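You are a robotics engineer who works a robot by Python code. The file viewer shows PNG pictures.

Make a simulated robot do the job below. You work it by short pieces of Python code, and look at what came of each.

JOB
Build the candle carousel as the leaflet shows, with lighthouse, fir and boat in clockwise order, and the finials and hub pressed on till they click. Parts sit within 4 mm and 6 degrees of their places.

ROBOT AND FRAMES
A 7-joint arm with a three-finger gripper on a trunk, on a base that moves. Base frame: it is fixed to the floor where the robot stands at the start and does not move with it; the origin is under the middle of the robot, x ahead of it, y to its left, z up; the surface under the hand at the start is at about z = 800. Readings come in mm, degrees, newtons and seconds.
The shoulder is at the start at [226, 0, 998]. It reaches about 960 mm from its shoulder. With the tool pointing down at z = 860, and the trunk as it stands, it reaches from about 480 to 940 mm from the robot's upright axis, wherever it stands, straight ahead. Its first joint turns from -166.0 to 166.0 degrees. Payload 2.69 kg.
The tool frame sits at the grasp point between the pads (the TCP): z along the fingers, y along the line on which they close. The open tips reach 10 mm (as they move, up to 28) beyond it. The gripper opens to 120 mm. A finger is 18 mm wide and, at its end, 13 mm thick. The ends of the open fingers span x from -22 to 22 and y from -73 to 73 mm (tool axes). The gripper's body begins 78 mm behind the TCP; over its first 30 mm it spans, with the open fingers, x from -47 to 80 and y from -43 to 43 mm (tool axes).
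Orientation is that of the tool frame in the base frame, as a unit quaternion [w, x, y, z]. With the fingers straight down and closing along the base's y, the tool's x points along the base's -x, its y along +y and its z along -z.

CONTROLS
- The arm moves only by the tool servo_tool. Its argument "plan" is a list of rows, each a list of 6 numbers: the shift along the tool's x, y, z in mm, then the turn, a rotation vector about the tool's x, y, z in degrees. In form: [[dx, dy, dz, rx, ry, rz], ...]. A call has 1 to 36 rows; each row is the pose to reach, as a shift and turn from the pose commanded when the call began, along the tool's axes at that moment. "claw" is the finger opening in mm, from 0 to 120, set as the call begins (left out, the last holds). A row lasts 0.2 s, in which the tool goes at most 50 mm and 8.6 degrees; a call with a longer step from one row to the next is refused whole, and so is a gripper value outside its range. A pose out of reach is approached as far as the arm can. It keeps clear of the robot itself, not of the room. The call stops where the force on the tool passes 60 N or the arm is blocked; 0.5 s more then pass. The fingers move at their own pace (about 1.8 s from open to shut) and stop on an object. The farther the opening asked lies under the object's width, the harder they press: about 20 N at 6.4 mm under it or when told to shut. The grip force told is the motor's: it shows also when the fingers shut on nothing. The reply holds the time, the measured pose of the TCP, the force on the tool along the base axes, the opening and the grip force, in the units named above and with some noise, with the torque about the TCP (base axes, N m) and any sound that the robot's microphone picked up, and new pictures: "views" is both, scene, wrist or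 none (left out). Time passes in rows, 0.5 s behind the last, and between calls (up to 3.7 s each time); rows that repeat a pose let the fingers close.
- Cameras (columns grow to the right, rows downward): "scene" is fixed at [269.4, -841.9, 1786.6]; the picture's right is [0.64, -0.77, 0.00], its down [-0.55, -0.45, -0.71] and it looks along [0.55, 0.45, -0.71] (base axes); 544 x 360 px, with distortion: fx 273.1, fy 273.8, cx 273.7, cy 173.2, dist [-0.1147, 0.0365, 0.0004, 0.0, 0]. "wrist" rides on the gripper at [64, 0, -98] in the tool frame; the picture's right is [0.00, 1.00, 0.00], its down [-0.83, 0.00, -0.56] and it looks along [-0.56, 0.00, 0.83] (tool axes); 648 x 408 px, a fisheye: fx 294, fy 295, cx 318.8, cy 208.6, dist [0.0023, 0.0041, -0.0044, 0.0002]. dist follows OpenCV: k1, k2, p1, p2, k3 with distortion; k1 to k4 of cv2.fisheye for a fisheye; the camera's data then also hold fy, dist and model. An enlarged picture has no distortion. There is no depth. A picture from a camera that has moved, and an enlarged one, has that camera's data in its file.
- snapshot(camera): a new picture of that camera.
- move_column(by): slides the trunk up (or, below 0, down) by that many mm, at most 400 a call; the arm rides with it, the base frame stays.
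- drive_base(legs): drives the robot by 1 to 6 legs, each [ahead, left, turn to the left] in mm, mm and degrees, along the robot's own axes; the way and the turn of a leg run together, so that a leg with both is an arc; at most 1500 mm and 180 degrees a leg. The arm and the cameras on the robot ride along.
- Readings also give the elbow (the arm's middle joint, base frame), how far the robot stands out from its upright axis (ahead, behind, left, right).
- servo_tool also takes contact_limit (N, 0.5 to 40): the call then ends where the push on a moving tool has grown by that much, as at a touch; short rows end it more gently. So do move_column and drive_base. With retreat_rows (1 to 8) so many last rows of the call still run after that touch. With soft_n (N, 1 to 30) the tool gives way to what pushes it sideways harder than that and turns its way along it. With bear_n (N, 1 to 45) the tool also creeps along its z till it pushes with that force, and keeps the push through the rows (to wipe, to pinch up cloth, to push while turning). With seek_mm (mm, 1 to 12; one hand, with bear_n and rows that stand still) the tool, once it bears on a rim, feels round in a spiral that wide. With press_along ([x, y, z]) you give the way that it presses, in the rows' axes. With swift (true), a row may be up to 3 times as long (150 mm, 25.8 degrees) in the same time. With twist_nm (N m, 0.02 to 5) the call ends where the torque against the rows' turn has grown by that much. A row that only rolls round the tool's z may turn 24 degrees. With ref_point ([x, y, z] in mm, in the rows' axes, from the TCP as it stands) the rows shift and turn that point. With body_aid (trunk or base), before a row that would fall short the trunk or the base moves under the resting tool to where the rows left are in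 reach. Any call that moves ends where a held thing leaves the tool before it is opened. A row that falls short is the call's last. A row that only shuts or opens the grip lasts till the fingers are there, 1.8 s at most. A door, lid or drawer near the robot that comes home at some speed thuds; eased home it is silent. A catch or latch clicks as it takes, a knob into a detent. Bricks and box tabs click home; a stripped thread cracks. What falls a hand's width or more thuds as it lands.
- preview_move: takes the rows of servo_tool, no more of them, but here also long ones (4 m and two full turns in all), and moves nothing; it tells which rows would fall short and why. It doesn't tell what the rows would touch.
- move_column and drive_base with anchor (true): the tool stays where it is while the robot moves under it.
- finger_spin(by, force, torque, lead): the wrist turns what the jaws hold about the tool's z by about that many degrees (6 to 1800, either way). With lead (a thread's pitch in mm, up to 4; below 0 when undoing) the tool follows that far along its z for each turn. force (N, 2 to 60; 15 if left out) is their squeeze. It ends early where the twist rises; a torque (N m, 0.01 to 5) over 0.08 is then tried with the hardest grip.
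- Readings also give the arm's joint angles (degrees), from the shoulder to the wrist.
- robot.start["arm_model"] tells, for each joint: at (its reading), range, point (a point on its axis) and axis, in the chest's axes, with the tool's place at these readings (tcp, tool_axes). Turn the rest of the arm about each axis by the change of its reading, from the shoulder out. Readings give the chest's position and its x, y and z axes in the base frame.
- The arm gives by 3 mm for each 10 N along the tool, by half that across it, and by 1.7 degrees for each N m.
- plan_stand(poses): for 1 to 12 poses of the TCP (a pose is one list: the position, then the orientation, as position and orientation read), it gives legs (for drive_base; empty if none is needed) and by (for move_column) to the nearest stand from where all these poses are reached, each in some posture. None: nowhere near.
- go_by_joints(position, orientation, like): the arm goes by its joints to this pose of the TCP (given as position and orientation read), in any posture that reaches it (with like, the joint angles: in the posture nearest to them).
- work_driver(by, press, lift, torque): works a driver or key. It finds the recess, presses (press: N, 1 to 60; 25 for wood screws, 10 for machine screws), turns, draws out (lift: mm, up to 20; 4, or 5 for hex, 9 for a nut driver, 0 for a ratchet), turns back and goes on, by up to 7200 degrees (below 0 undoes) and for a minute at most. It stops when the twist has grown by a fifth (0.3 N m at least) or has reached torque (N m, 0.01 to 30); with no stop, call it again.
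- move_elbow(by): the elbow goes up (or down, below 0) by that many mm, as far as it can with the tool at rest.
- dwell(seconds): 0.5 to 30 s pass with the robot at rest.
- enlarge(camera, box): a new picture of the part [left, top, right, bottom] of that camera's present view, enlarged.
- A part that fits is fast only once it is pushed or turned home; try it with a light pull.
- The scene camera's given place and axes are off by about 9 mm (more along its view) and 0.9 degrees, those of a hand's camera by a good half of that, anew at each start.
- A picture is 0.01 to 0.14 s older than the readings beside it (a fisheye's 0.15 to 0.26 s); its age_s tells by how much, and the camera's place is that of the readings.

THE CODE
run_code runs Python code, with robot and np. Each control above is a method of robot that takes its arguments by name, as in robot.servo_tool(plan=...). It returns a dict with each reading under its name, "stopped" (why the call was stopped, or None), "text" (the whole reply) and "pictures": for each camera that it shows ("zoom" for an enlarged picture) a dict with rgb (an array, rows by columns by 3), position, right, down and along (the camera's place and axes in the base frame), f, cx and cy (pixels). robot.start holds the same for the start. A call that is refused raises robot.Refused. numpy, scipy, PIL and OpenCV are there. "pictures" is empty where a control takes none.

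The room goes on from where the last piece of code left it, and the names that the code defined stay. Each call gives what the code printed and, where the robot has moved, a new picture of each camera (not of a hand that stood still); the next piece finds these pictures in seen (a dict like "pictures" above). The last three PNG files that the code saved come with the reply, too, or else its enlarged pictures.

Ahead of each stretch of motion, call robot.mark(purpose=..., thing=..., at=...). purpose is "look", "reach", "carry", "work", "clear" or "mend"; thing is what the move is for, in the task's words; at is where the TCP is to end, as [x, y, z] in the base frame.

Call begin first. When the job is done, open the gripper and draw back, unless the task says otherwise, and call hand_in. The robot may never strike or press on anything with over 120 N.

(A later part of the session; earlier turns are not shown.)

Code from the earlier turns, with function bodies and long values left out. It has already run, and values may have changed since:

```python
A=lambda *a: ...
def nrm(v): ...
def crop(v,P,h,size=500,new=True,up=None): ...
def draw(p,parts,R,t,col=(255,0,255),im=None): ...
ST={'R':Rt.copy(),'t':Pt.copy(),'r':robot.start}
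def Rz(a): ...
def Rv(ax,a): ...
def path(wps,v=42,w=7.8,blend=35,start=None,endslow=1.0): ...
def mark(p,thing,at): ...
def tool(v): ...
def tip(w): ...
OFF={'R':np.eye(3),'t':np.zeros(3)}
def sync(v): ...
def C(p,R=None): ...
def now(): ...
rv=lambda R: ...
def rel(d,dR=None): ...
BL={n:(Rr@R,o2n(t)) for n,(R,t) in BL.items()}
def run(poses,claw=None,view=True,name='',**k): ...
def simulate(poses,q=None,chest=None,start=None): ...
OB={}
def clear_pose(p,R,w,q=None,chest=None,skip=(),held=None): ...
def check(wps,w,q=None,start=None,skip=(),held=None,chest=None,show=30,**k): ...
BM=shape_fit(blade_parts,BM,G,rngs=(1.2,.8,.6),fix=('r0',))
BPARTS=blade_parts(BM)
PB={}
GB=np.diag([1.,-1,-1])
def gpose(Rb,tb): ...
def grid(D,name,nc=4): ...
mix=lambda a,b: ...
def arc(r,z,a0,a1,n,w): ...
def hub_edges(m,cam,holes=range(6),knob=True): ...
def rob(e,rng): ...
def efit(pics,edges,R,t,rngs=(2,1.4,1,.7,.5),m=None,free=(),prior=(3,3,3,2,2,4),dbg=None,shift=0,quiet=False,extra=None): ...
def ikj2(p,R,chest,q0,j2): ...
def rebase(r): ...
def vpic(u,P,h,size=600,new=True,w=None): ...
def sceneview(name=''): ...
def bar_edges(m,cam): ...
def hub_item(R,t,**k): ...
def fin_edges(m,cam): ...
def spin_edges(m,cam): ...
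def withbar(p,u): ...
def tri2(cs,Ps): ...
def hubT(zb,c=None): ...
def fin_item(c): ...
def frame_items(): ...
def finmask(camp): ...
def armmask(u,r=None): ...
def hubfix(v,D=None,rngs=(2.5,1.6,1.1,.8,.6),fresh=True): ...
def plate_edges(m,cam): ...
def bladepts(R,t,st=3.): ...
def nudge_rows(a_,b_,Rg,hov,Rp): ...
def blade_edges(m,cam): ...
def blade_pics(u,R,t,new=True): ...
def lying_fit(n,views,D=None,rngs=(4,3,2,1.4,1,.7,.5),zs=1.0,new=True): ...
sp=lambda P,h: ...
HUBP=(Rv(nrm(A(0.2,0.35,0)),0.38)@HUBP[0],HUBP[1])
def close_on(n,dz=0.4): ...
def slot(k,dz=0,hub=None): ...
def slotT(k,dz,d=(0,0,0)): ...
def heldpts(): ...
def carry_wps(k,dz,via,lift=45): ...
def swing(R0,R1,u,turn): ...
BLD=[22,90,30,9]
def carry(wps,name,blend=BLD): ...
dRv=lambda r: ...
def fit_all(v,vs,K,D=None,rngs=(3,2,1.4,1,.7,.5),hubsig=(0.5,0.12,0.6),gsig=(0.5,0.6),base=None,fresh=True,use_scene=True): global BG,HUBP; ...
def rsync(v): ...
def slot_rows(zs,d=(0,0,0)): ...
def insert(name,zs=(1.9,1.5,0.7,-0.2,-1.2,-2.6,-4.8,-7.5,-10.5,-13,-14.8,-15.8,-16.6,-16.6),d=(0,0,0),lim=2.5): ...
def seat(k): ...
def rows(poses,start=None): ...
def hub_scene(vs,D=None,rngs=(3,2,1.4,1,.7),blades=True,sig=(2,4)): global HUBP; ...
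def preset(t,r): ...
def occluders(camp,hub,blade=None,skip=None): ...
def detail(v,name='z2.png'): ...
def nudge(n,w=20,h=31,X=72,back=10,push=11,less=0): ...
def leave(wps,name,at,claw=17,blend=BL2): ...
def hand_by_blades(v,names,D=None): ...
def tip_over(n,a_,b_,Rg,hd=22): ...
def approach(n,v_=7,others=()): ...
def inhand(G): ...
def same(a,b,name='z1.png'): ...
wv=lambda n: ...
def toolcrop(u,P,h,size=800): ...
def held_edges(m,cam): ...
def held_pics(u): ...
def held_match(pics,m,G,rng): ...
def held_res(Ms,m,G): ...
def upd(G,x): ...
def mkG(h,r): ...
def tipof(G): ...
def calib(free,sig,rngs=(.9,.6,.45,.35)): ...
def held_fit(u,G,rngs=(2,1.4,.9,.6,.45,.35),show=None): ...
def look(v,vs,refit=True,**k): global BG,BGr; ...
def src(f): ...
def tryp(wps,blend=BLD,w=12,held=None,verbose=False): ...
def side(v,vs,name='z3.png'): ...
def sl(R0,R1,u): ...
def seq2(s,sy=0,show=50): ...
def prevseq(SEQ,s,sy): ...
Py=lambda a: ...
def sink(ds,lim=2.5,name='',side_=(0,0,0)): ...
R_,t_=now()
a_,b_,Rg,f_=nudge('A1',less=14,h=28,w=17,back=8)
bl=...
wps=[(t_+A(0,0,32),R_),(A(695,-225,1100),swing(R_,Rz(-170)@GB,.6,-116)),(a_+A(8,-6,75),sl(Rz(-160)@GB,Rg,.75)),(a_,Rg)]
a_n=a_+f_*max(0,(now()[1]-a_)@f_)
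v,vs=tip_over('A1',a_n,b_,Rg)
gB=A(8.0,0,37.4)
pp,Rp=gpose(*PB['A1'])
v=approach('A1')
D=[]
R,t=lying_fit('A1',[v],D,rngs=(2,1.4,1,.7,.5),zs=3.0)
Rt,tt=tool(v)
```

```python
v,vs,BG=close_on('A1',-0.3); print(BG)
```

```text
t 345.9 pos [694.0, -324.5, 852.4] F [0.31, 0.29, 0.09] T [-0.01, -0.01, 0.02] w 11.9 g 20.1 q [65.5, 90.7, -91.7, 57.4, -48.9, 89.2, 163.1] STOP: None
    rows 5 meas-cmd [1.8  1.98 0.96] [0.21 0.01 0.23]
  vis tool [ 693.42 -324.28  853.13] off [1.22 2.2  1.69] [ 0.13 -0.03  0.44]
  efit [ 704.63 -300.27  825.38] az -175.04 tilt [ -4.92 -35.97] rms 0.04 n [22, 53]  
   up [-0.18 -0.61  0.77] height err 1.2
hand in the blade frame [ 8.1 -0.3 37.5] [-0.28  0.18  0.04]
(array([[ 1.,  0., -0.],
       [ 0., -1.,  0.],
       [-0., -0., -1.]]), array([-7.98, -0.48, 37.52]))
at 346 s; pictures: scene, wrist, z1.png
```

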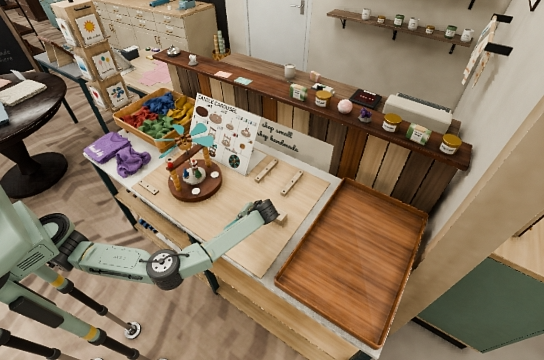

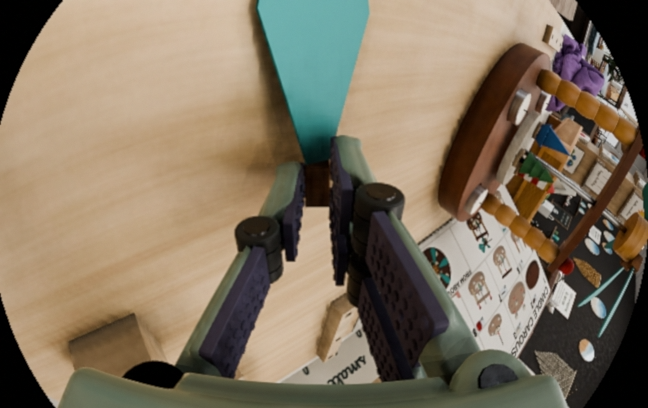

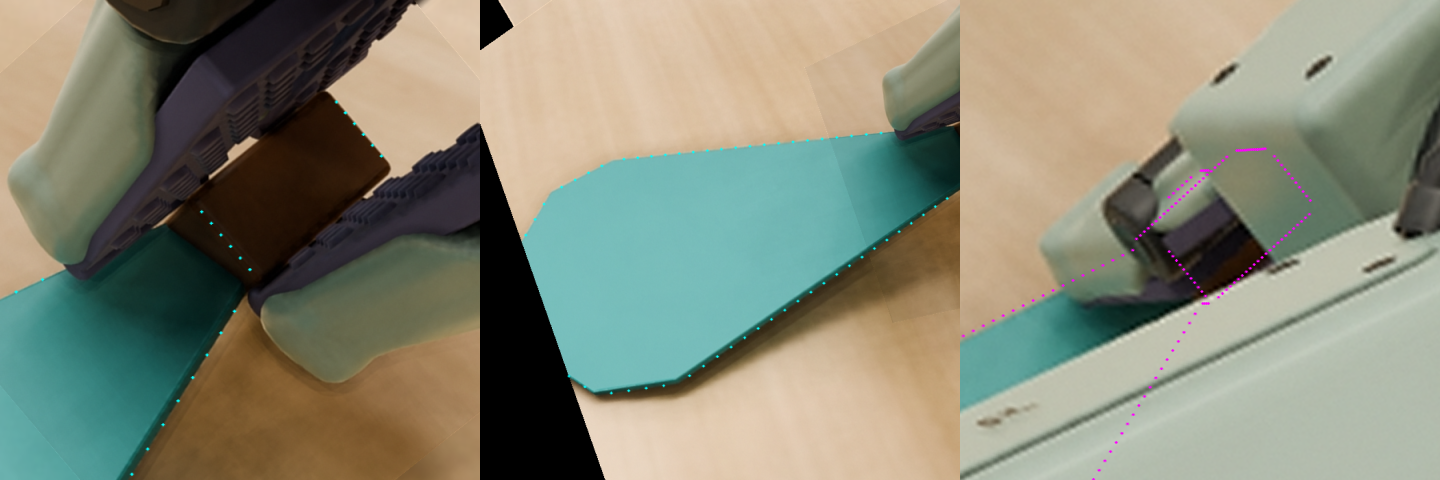

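```python
OB.pop('A1'); K=3; BGr=BG
R_,t_=now(); preset((1.3,0.6,0.2),(0.25,0.3,0.45))
P3,R3=slotT(K,6); print(P3); turn=61
wps=[(t_+A(0,0,45),R_),(A(688,-235,1075),swing(R_,R3,.62,turn)),(P3+A(-14,-55,26),swing(R_,R3,.97,turn)),(P3+A(0,0,18),R3),(P3,R3)]
check(wps,12,held=heldpts(),blend=BLD,show=50)
d=nrm(wps[0][0]-t_); ps=[rel(d*4)]+path([C(*w) for w in wps],blend=BLD,v=40,endslow=2.5); ps+=[ps[-1]]*3
print(len(ps),robot.preview_move(plan=rows(ps))['text'])
for (p,R),(q,e) in zip(ps,simulate(ps)):
    print(p.round(),q.round(),round(e,1),{k:(round(d),n) for k,(d,n) in clear_pose(p+OFF['t'],R,12,q,np.array(ST['r']['chest position']),(),heldpts()).items() if d<55})
print(robot.preview_move(plan=rows(ps[:-3]+[C(*slotT(K,-9)),C(*slotT(K,-15))]))['text'])
```

```text
[ 698.7    -4.51 1123.74]
 rows 16 err 0.2 q [ 29. 122. -85.  63. -62. 109. 153.] margin [ 99.   0.  56.  55. 102.   4.   7.] maxstep 6.0 elbow [ 420. -193. 1232.]
    {'held': (6, 'hub', 15), 'finger': (14, 'table', 0), 'knuckle': (40, 'table', 0)}
22 every row is in reach
[ 692. -326.  855.] [ 66.  91. -92.  58. -49.  89. 163.] 0.0 {'finger': (12, 'table'), 'knuckle': (38, 'table'), 'link': (49, 'table')}
[ 692. -326.  864.] [ 66.  92. -91.  58. -49.  89. 164.] 0.0 {'finger': (20, 'table'), 'knuckle': (46, 'table')}
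[ 692. -323.  896.] [ 66.  94. -90.  59. -47.  91. 166.] 0.0 {'finger': (53, 'table')}
[ 691. -311.  925.] [ 64.  98. -89.  60. -49.  93. 164.] 0.0 {}
[ 690. -297.  953.] [ 63. 102. -89.  61. -50.  96. 162.] 0.0 {}
[ 690. -283.  982.] [ 61. 106. -89.  62. -52.  98. 161.] 0.0 {}
[ 689. -268. 1009.] [ 59. 109. -88.  62. -53. 101. 158.] 0.0 {}
[ 688. -251. 1034.] [ 56. 113. -88.  63. -55. 103. 156.] 0.0 {}
[ 687. -232. 1057.] [ 54. 116. -88.  64. -57. 105. 154.] 0.0 {}
[ 686. -205. 1080.] [ 52. 119. -87.  64. -57. 106. 153.] 0.0 {}
[ 686. -173. 1100.] [ 49. 121. -86.  65. -57. 107. 152.] 0.0 {}
[ 685. -139. 1116.] [ 46. 123. -85.  66. -57. 107. 152.] 0.0 {}
[ 684. -104. 1131.] [ 42. 124. -85.  66. -58. 108. 152.] 0.0 {}
[ 684.  -71. 1143.] [ 38. 124. -82.  65. -61. 110. 152.] 0.0 {}
[ 688.  -42. 1146.] [ 34. 124. -83.  63. -62. 111. 152.] 0.0 {'finger': (47, 's2'), 'held': (38, 'hub')}
[ 694.  -20. 1144.] [ 31. 124. -84.  61. -62. 110. 153.] 0.2 {'finger': (36, 's2'), 'held': (21, 's4')}
[ 697.   -6. 1137.] [ 29. 123. -85.  61. -62. 110. 153.] 0.1 {'finger': (28, 's2'), 'held': (9, 's4')}
[ 697.   -5. 1127.] [ 29. 123. -85.  63. -63. 109. 154.] 0.0 {'finger': (18, 's2'), 'held': (8, 's4')}
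[ 697.   -5. 1124.] [ 30. 122. -85.  63. -63. 108. 154.] 0.0 {'finger': (15, 's2'), 'held': (6, 'hub')}
[ 697.   -5. 1124.] [ 30. 122. -85.  63. -63. 108. 154.] 0.0 {'finger': (15, 's2'), 'held': (6, 'hub')}
[ 697.   -5. 1124.] [ 30. 122. -85.  63. -63. 108. 154.] 0.0 {'finger': (15, 's2'), 'held': (6, 'hub')}
[ 697.   -5. 1124.] [ 30. 122. -85.  63. -63. 108. 154.] 0.0 {'finger': (15, 's2'), 'held': (6, 'hub')}
every row is in reach
at 346 s; pictures: scene, wrist
```

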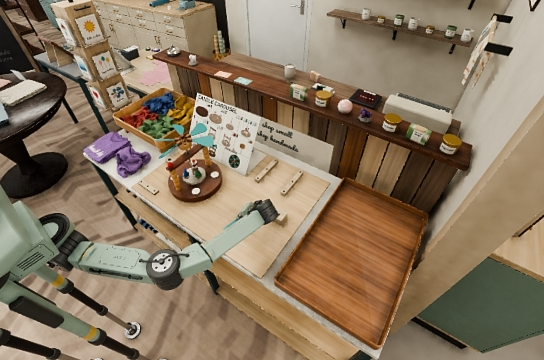

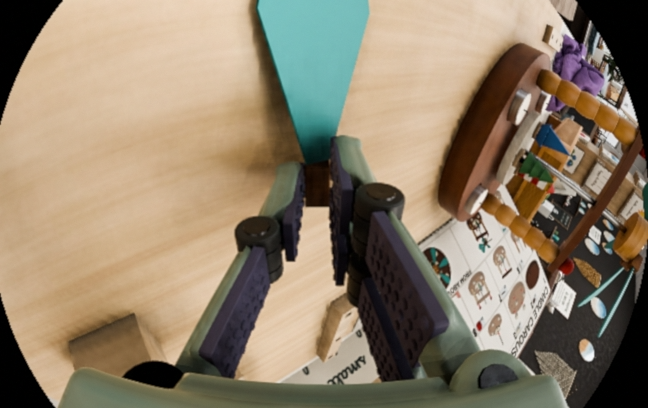

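```python
v,vs=carry(wps,'A1 over')
e=look(v,vs); side(v,vs)
```

```text
t 350.4 pos [696.5, -2.0, 1124.6] F [0.35, 0.26, -0.06] T [-0.01, -0.02, -0.04] w 11.9 g 20.0 q [29.8, 122.2, -84.2, 63.5, -62.6, 108.6, 154.1] STOP: None
    rows 22 meas-cmd [-0.9   3.11  1.06] [0.21 0.1  0.14]
  held [ 7.92  0.13 37.26] [-1.08  0.07  0.12] tip [-7.85 -0.89 53.11] rms 0.037
  pnp ['tnl', 'tfr', 'k1', 'k2'] ['tnr:rej', 'k4:out'] d [ 0.34  0.45 -0.64 -0.09  0.09  0.08] res [0.03 0.01 0.02 0.03]
  tool [ 0.64 -0.04 -0.57 -0.02  0.1   0.06] hub [ 710.57   21.03 1064.12] 66.09 in hand [ 0. -0.  0. -0.  0.  0.] [ 8.02  0.33 37.25] rms 0.087
  PEG TIP from the hole (out, ccw, up) [-0.33 -1.63  5.95] turn [0.98 0.2  0.02]
  vis tool [ 697.15   -3.96 1123.43] off [-0.25  1.15 -0.11] [0.3  0.14 0.55]
at 350 s; pictures: scene, wrist, z1.png, z2.png, z3.png
```

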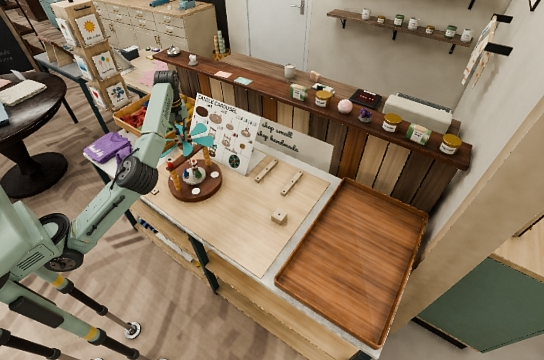

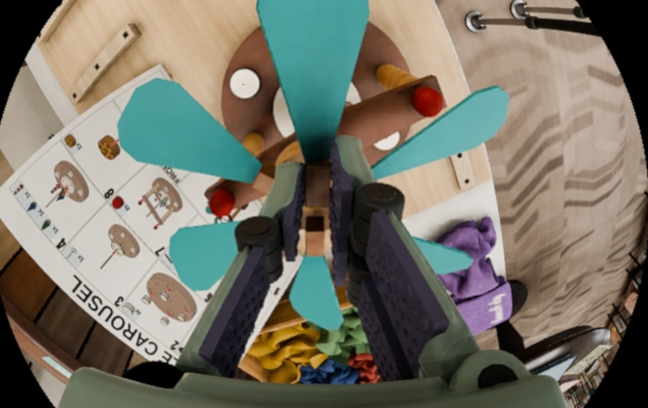

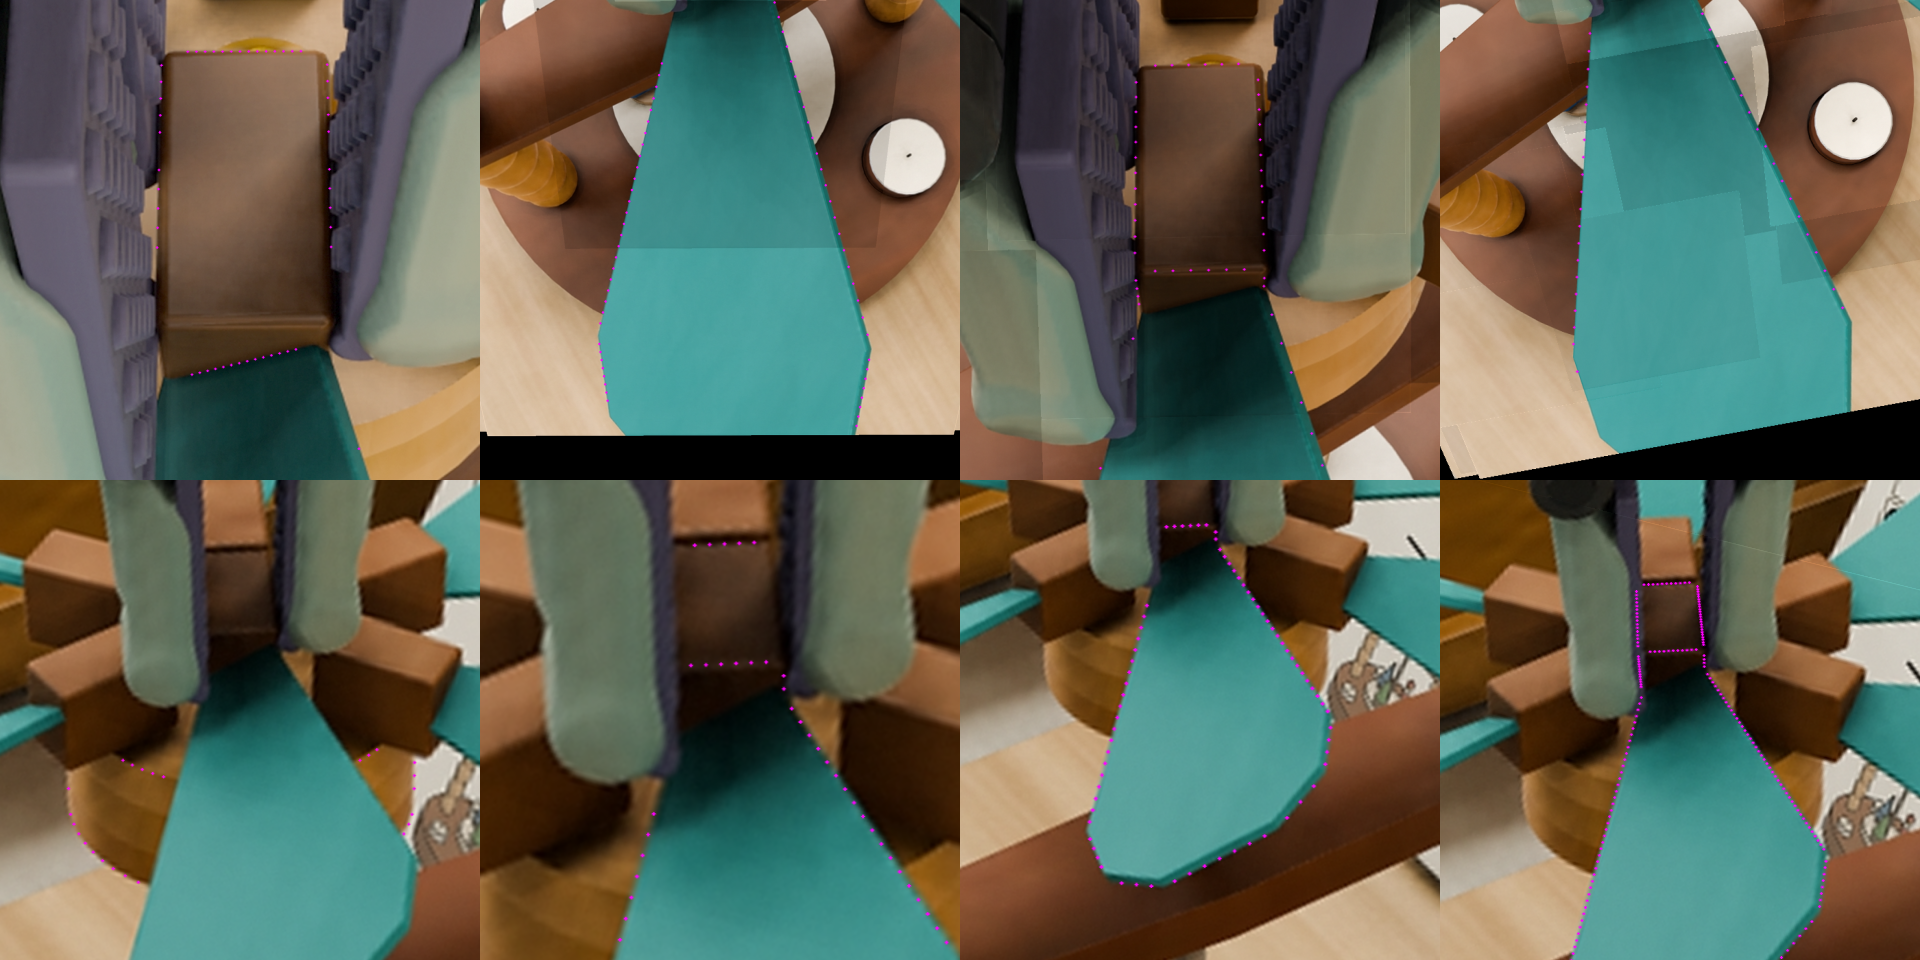

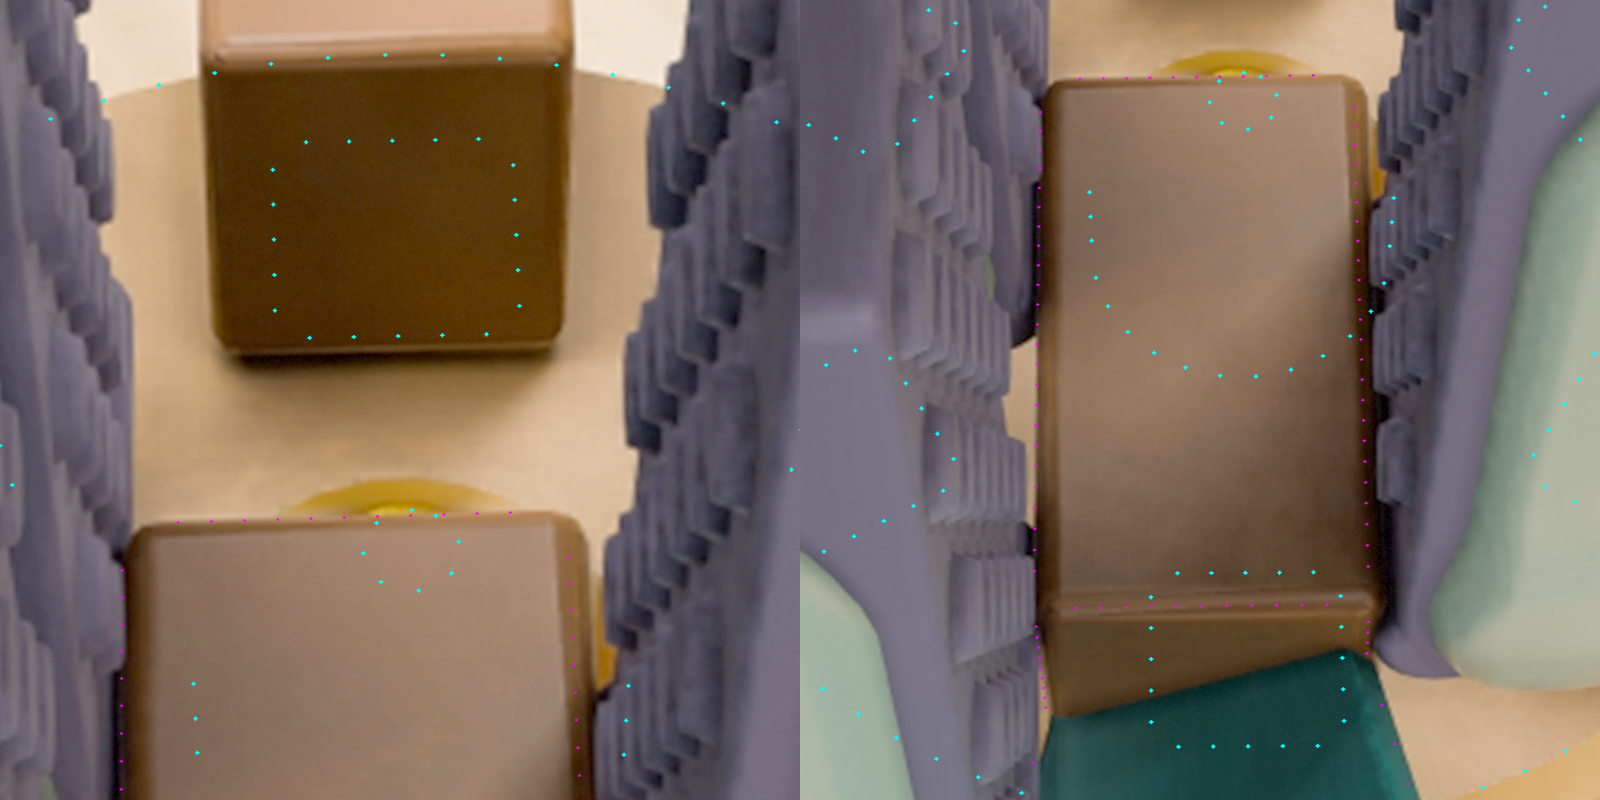

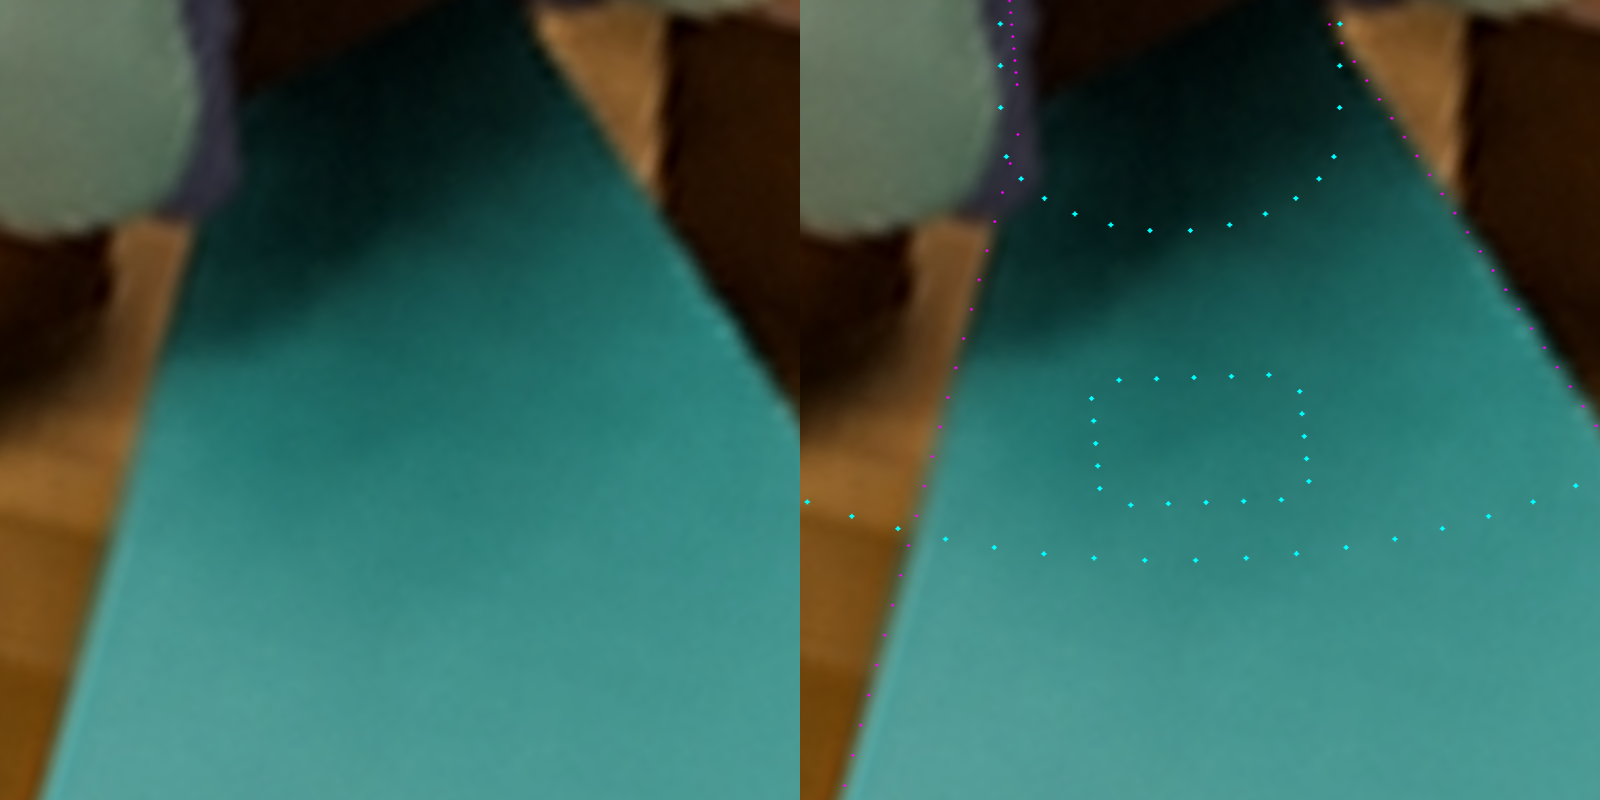

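```python
mark('carry','blade',slotT(K,2)[0]); dd=(0,-0.25,0)
v=run(slot_rows([4.6,3.2,2.2,1.9,1.9,1.9],dd),contact_limit=3,name='A1 2mm'); vs=sceneview('A1 2mm')
e=look(v,vs)
```

```text
t 351.8 pos [699.5, -5.7, 1120.9] F [0.14, 0.17, 0.01] T [-0.02, 0.0, 0.0] w 11.9 g 19.6 q [28.9, 121.6, -84.8, 61.7, -62.4, 109.5, 153.2] STOP: None
    rows 6 meas-cmd [0.09 0.5  1.38] [0.42 0.36 0.26]
  held [ 7.47 -0.01 36.78] [-0.79 -0.51  0.11] tip [-7.94 -0.76 52.56] rms 0.041
  pnp ['tnl', 'tfr', 'k1', 'k2'] ['tnr:rej', 'k4:out'] d [-0.32 -0.31 -0.44  0.07 -0.03  0.08] res [0.03 0.02 0.03 0.03]
  tool [ 0.41 -0.5  -0.49  0.06  0.06  0.07] hub [ 710.53   21.04 1064.13] 66.09 in hand [ 0. -0.  0. -0.  0.  0.] [ 7.57  0.19 36.78] rms 0.089
  PEG TIP from the hole (out, ccw, up) [0.2  0.46 2.95] turn [-0.6   0.51  0.  ]
  vis tool [ 700.04   -5.67 1119.93] off [0.63 0.53 0.41] [0.34 0.44 0.55]
at 352 s; pictures: scene, wrist, z1.png, z2.png
```

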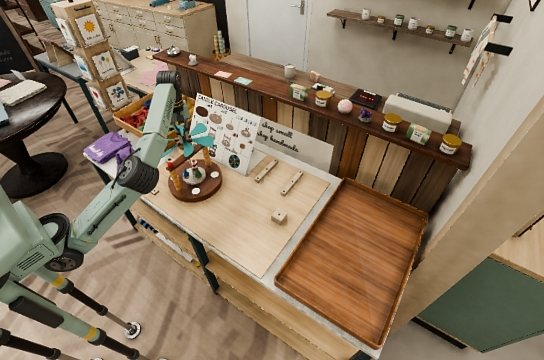

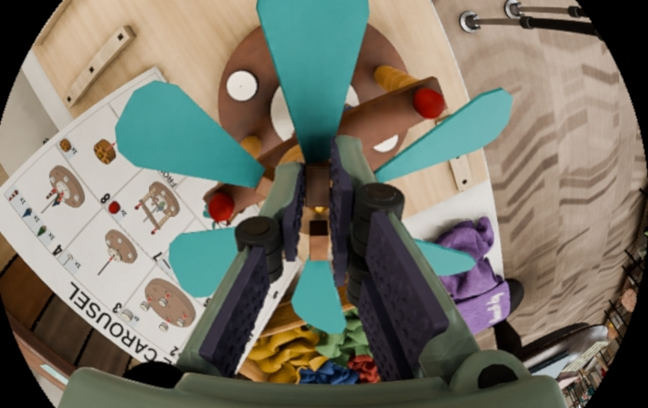

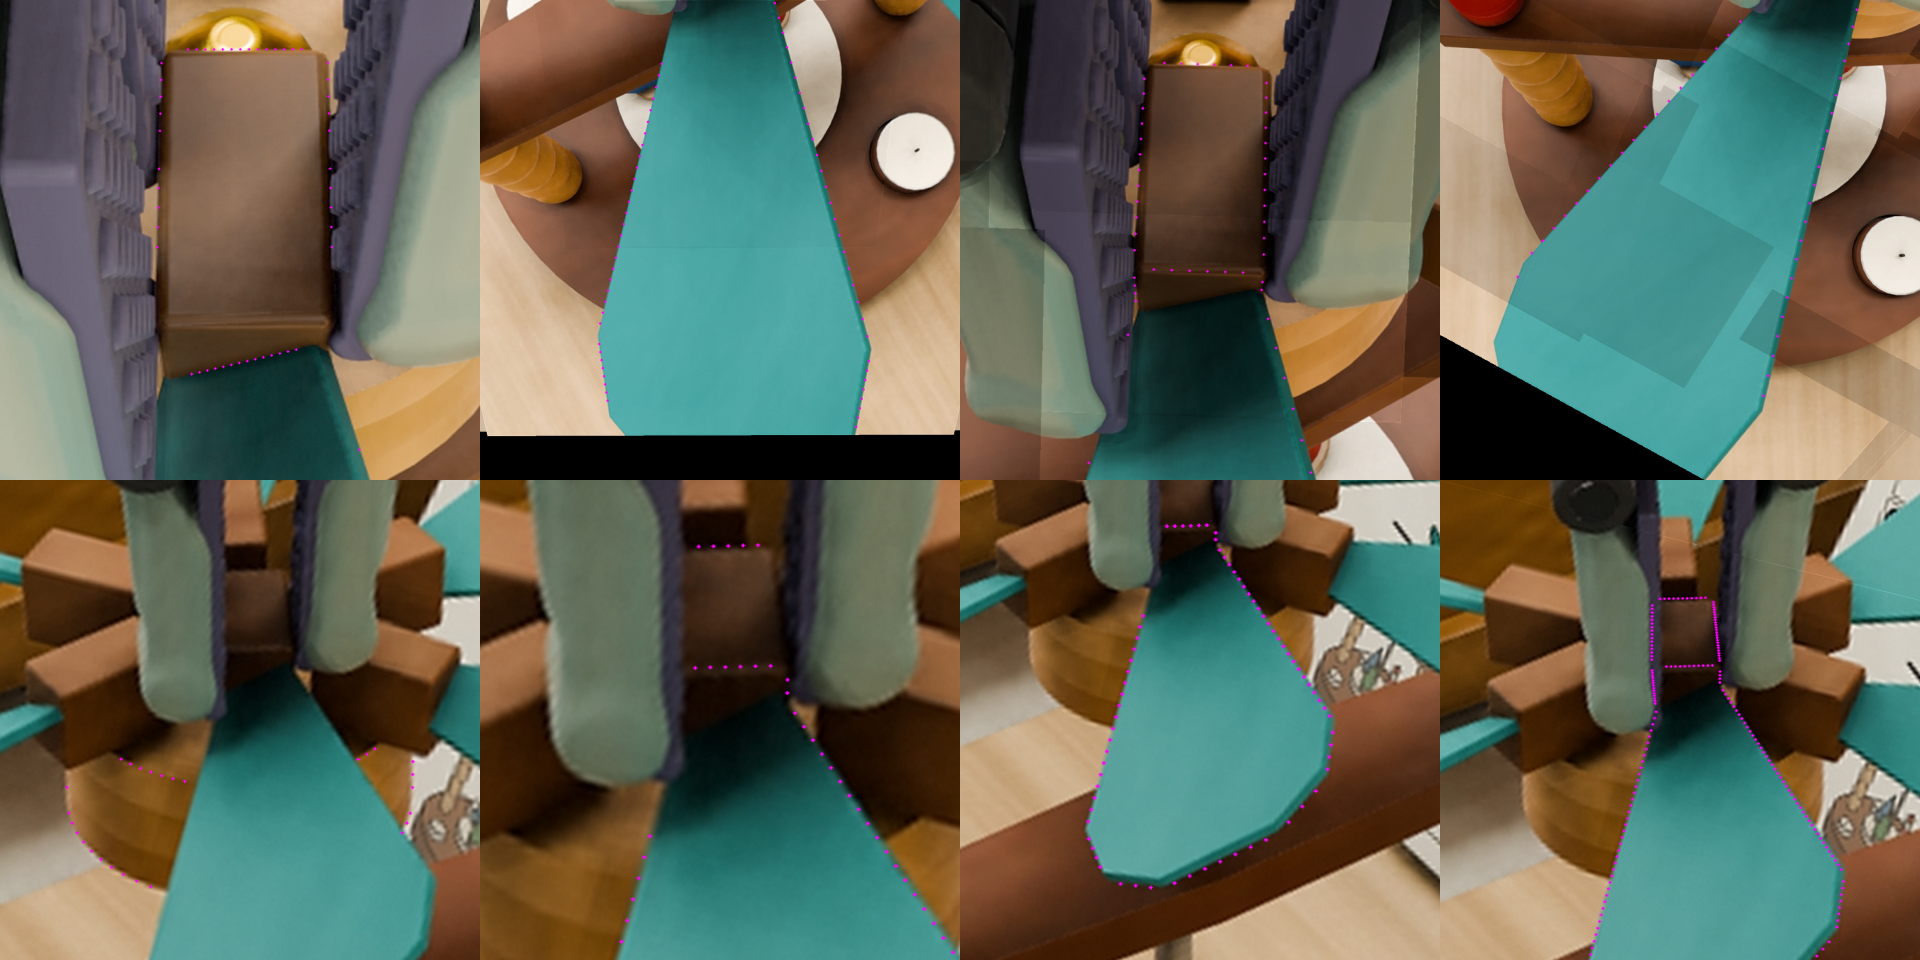

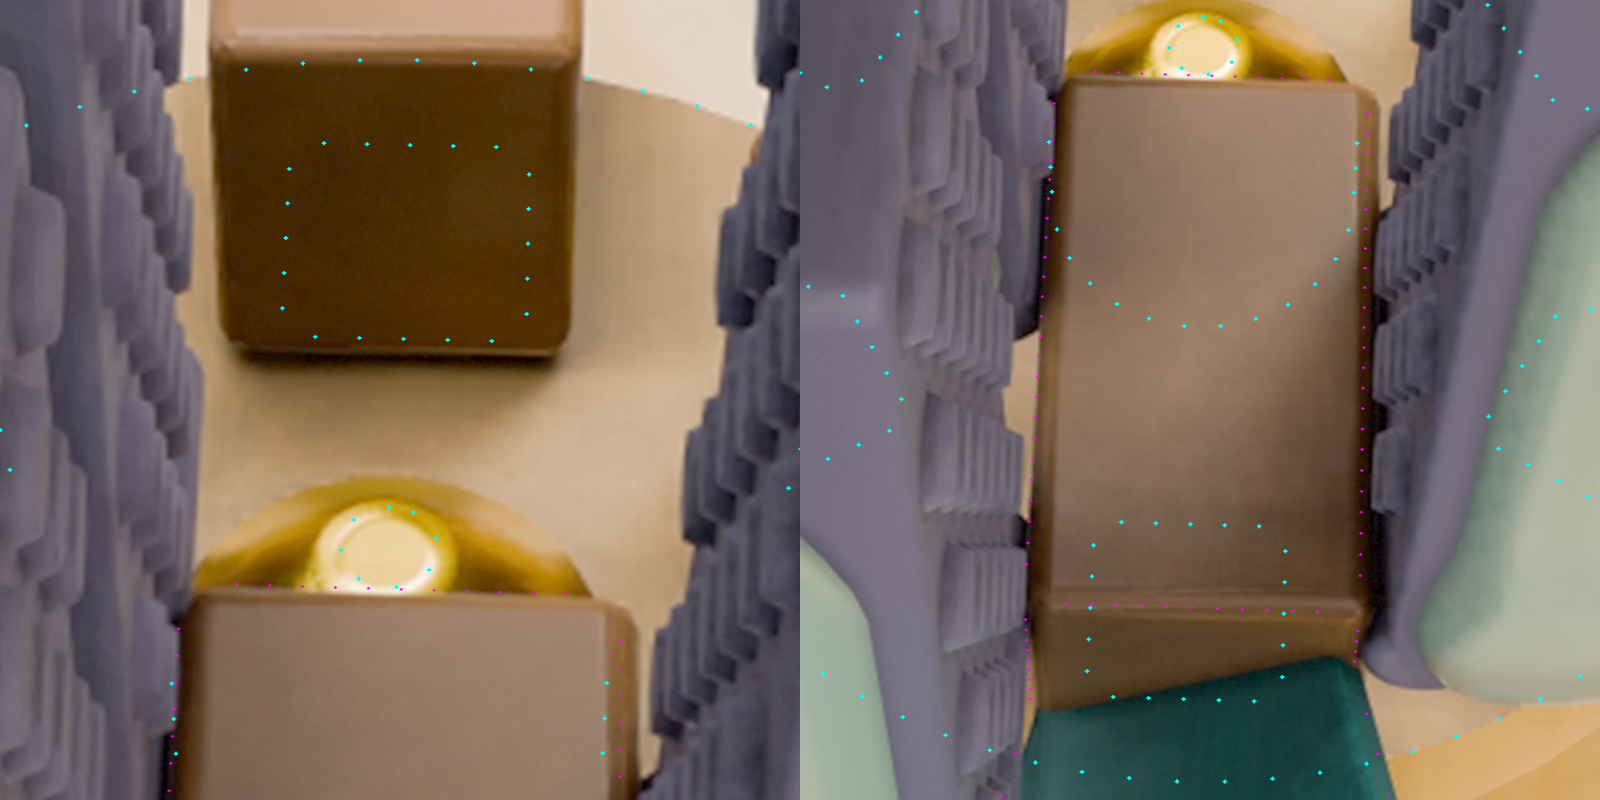

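```python
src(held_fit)
BGk=BG; Hk=HUBP
for G0 in (BGk,(BGk[0]@Rv(A(0,1,0),-0.55)@Rv(A(1,0,0),0.25),BGk[1]+A(-0.1,0,0.5))):
    BG=G0; HUBP=Hk; D=[]
    e=fit_all(v,vs,K,D,gsig=(0.6,0.7),fresh=False); print(rv(BG[0].T@GB.T),BG[1], BG[1]+BG[0]@A(0,0,-15.85))
grid(D[-5:],'z1.png',5); detail(v)
```

```text
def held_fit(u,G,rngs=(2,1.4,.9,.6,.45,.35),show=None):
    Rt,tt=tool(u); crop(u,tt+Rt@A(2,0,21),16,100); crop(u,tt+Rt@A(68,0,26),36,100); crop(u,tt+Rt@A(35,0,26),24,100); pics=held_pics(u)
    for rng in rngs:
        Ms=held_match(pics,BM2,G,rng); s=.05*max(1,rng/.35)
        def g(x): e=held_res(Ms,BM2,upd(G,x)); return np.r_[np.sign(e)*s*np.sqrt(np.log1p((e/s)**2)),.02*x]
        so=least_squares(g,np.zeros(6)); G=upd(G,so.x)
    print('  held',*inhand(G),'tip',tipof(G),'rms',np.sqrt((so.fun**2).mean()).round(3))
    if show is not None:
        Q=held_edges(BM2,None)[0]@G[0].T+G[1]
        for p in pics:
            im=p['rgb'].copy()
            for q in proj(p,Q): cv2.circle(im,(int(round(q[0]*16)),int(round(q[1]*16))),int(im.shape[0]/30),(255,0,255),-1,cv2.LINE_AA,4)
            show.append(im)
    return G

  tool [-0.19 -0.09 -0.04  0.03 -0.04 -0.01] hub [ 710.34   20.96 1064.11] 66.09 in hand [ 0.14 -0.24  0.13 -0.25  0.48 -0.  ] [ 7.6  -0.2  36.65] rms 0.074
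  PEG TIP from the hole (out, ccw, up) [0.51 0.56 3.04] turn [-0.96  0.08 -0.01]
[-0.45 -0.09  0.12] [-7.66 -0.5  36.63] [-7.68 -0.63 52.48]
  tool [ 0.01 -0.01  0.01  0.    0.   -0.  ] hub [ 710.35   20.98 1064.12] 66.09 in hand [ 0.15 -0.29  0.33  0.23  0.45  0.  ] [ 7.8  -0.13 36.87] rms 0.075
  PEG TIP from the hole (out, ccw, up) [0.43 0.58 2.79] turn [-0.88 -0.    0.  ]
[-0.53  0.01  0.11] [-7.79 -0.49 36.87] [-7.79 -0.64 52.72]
at 352 s; pictures: z2.png
```

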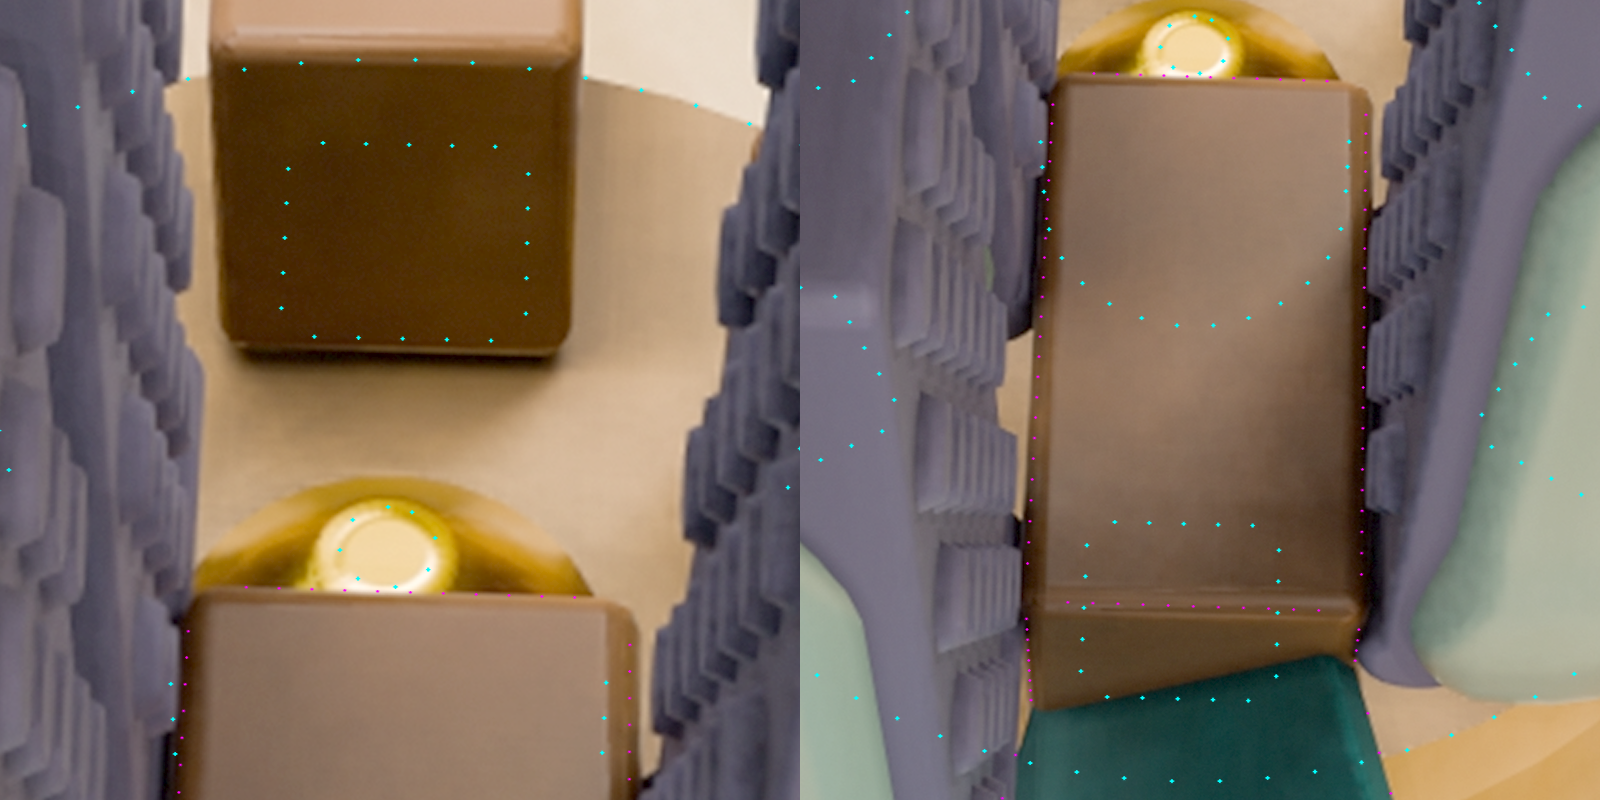

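```python
sync(v); BGk=BG
dd=(0.15,0.0,0); mark('carry','blade',slotT(K,1.4,dd)[0])
v=run(slot_rows([2.1,1.6,1.5,1.5],dd),contact_limit=3,name='A1 1.4mm'); vs=sceneview('A1 1.4mm')
crop(v,HUBP[1]+now()[0]@A(-10,0,-6),13,100); D=[]
e=fit_all(v,vs,K,D,gsig=(0.15,0.2)); sync(v); print(rv(BG[0].T@GB.T),BG[1]); detail(v); grid(D[-5:],'z1.png',3)
```

```text
vis tool [ 699.85   -5.77 1119.9 ] off [0.45 0.44 0.38] [0.38 0.4  0.54]
t 352.8 pos [698.4, -4.5, 1120.5] F [0.7, -0.4, 0.1] T [0.02, 0.03, -0.01] w 11.9 g 19.9 q [29.6, 121.8, -84.6, 63.3, -62.7, 108.5, 153.9] STOP: None
    rows 4 meas-cmd [0.15 0.89 2.27] [0.41 0.24 0.26]
  pnp ['tnl', 'tfr', 'k1', 'k2'] ['tnr:rej', 'k4:out'] d [ 0.4   0.21 -0.88 -0.03  0.01  0.02] res [0.07 0.05 0.01 0.02]
  tool [ 0.44  0.07 -0.66 -0.02  0.05  0.04] hub [ 710.42   20.92 1064.13] 66.09 in hand [-0.03  0.02  0.02  0.03 -0.01  0.01] [ 7.79 -0.1  36.85] rms 0.076
  PEG TIP from the hole (out, ccw, up) [-0.3   0.14  1.53] turn [0.12 0.1  0.04]
  vis tool [ 699.     -4.73 1118.61] off [0.75 0.66 0.39] [0.41 0.28 0.56]
[-0.53 -0.02  0.09] [-7.8  -0.46 36.85]
at 353 s; pictures: scene, wrist, z2.png, z1.png
```

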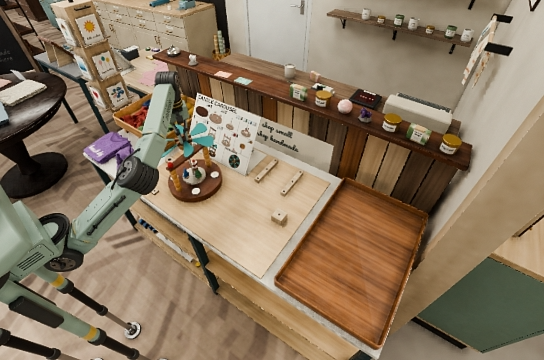

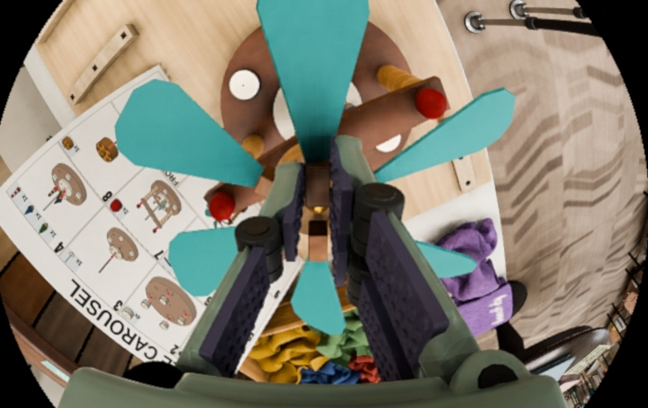

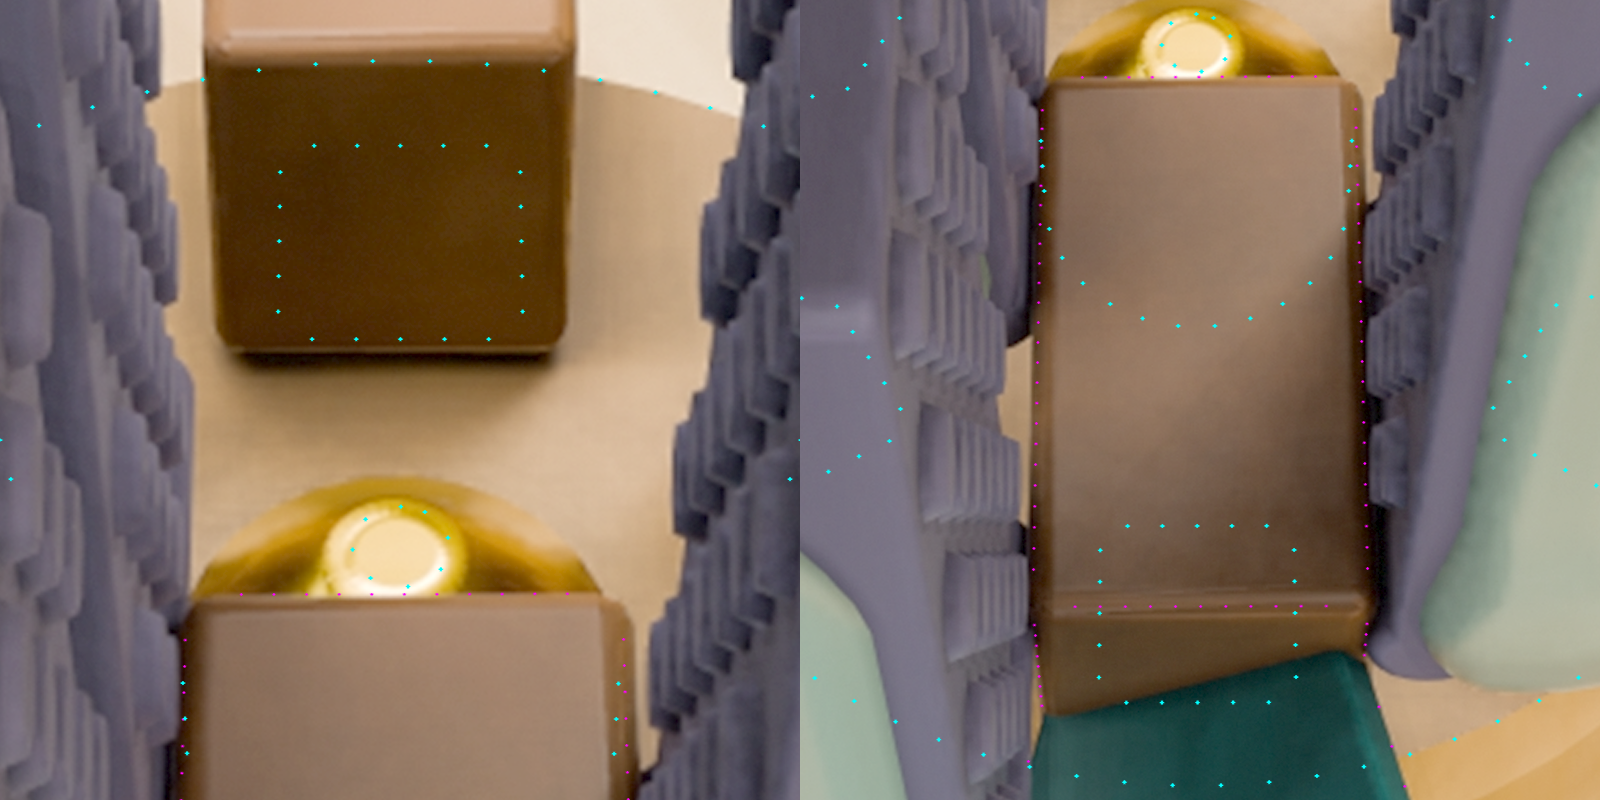

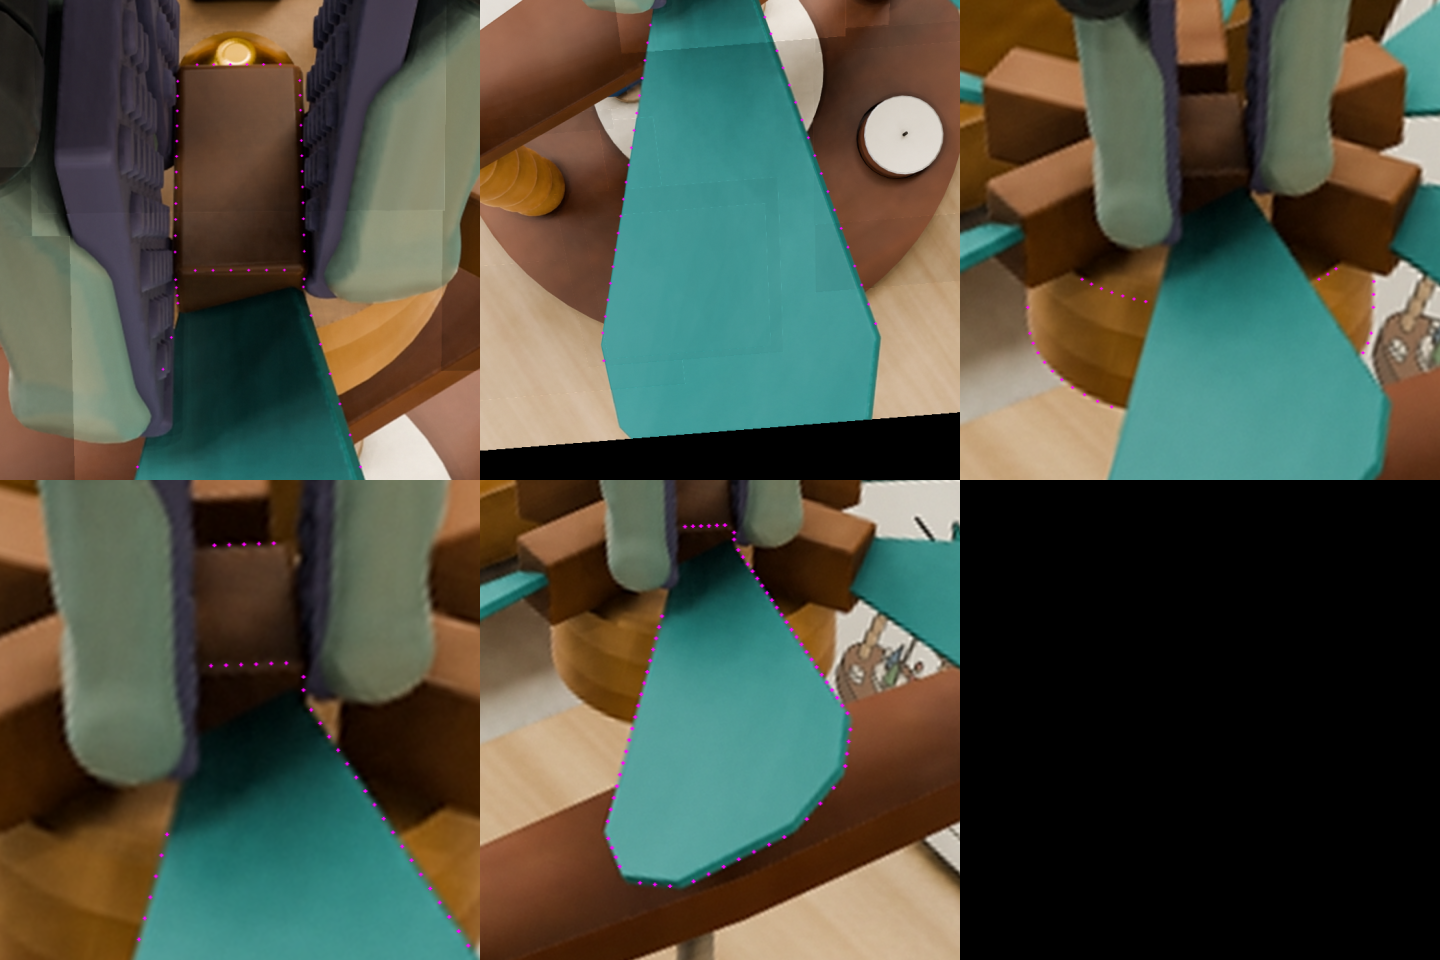

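```python
v,vs=sink([0.1,0.3,0.8,1.5,2.4,3.6,5.3,7.2,8.7,9.5,9.7,9.7],name='A1 half in',side_=(0.4,-0.2,0))
crop(v,HUBP[1]+now()[0]@A(-10,0,-6),13,100); D=[]
e=fit_all(v,vs,K,D,gsig=(0.15,0.2),hubsig=(1,.15,1.5)); sync(v); detail(v); grid(D[-5:],'z1.png',3)
Rt,tt=tool(v); print('fingertip above hub top',tt[2]-tip(12)-HUBP[1][2])
```

```text
t 355.4 pos [697.4, -4.2, 1110.4] F [-0.3, -0.3, -1.2] T [-0.04, 0.04, 0.01] w 11.9 g 19.8 q [30.4, 121.2, -84.7, 65.1, -62.8, 107.4, 154.6] STOP: None
    rows 12 meas-cmd [-0.46  1.56  1.87] [0.26 0.27 0.26]
  pnp ['tnl', 'tfr', 'k1', 'k2'] ['tnr:rej', 'k4:out'] d [ 1.22  0.11 -1.95 -0.06 -0.08  0.07] res [0.12 0.07 0.02 0.02]
  tool [-0.13 -0.15 -0.4   0.04 -0.06 -0.01] hub [ 710.67   21.17 1064.15] 66.09 in hand [-0.02  0.    0.02 -0.14  0.03 -0.03] [ 7.85 -0.07 36.83] rms 0.084
  PEG TIP from the hole (out, ccw, up) [ 0.66 -0.05 -8.16] turn [ 0.26  0.11 -0.06]
  vis tool [ 698.56   -5.32 1108.97] off [0.7  0.43 0.44] [0.43 0.17 0.49]
fingertip above hub top 17.168888157906622
at 355 s; pictures: scene, wrist, z2.png, z1.png
```

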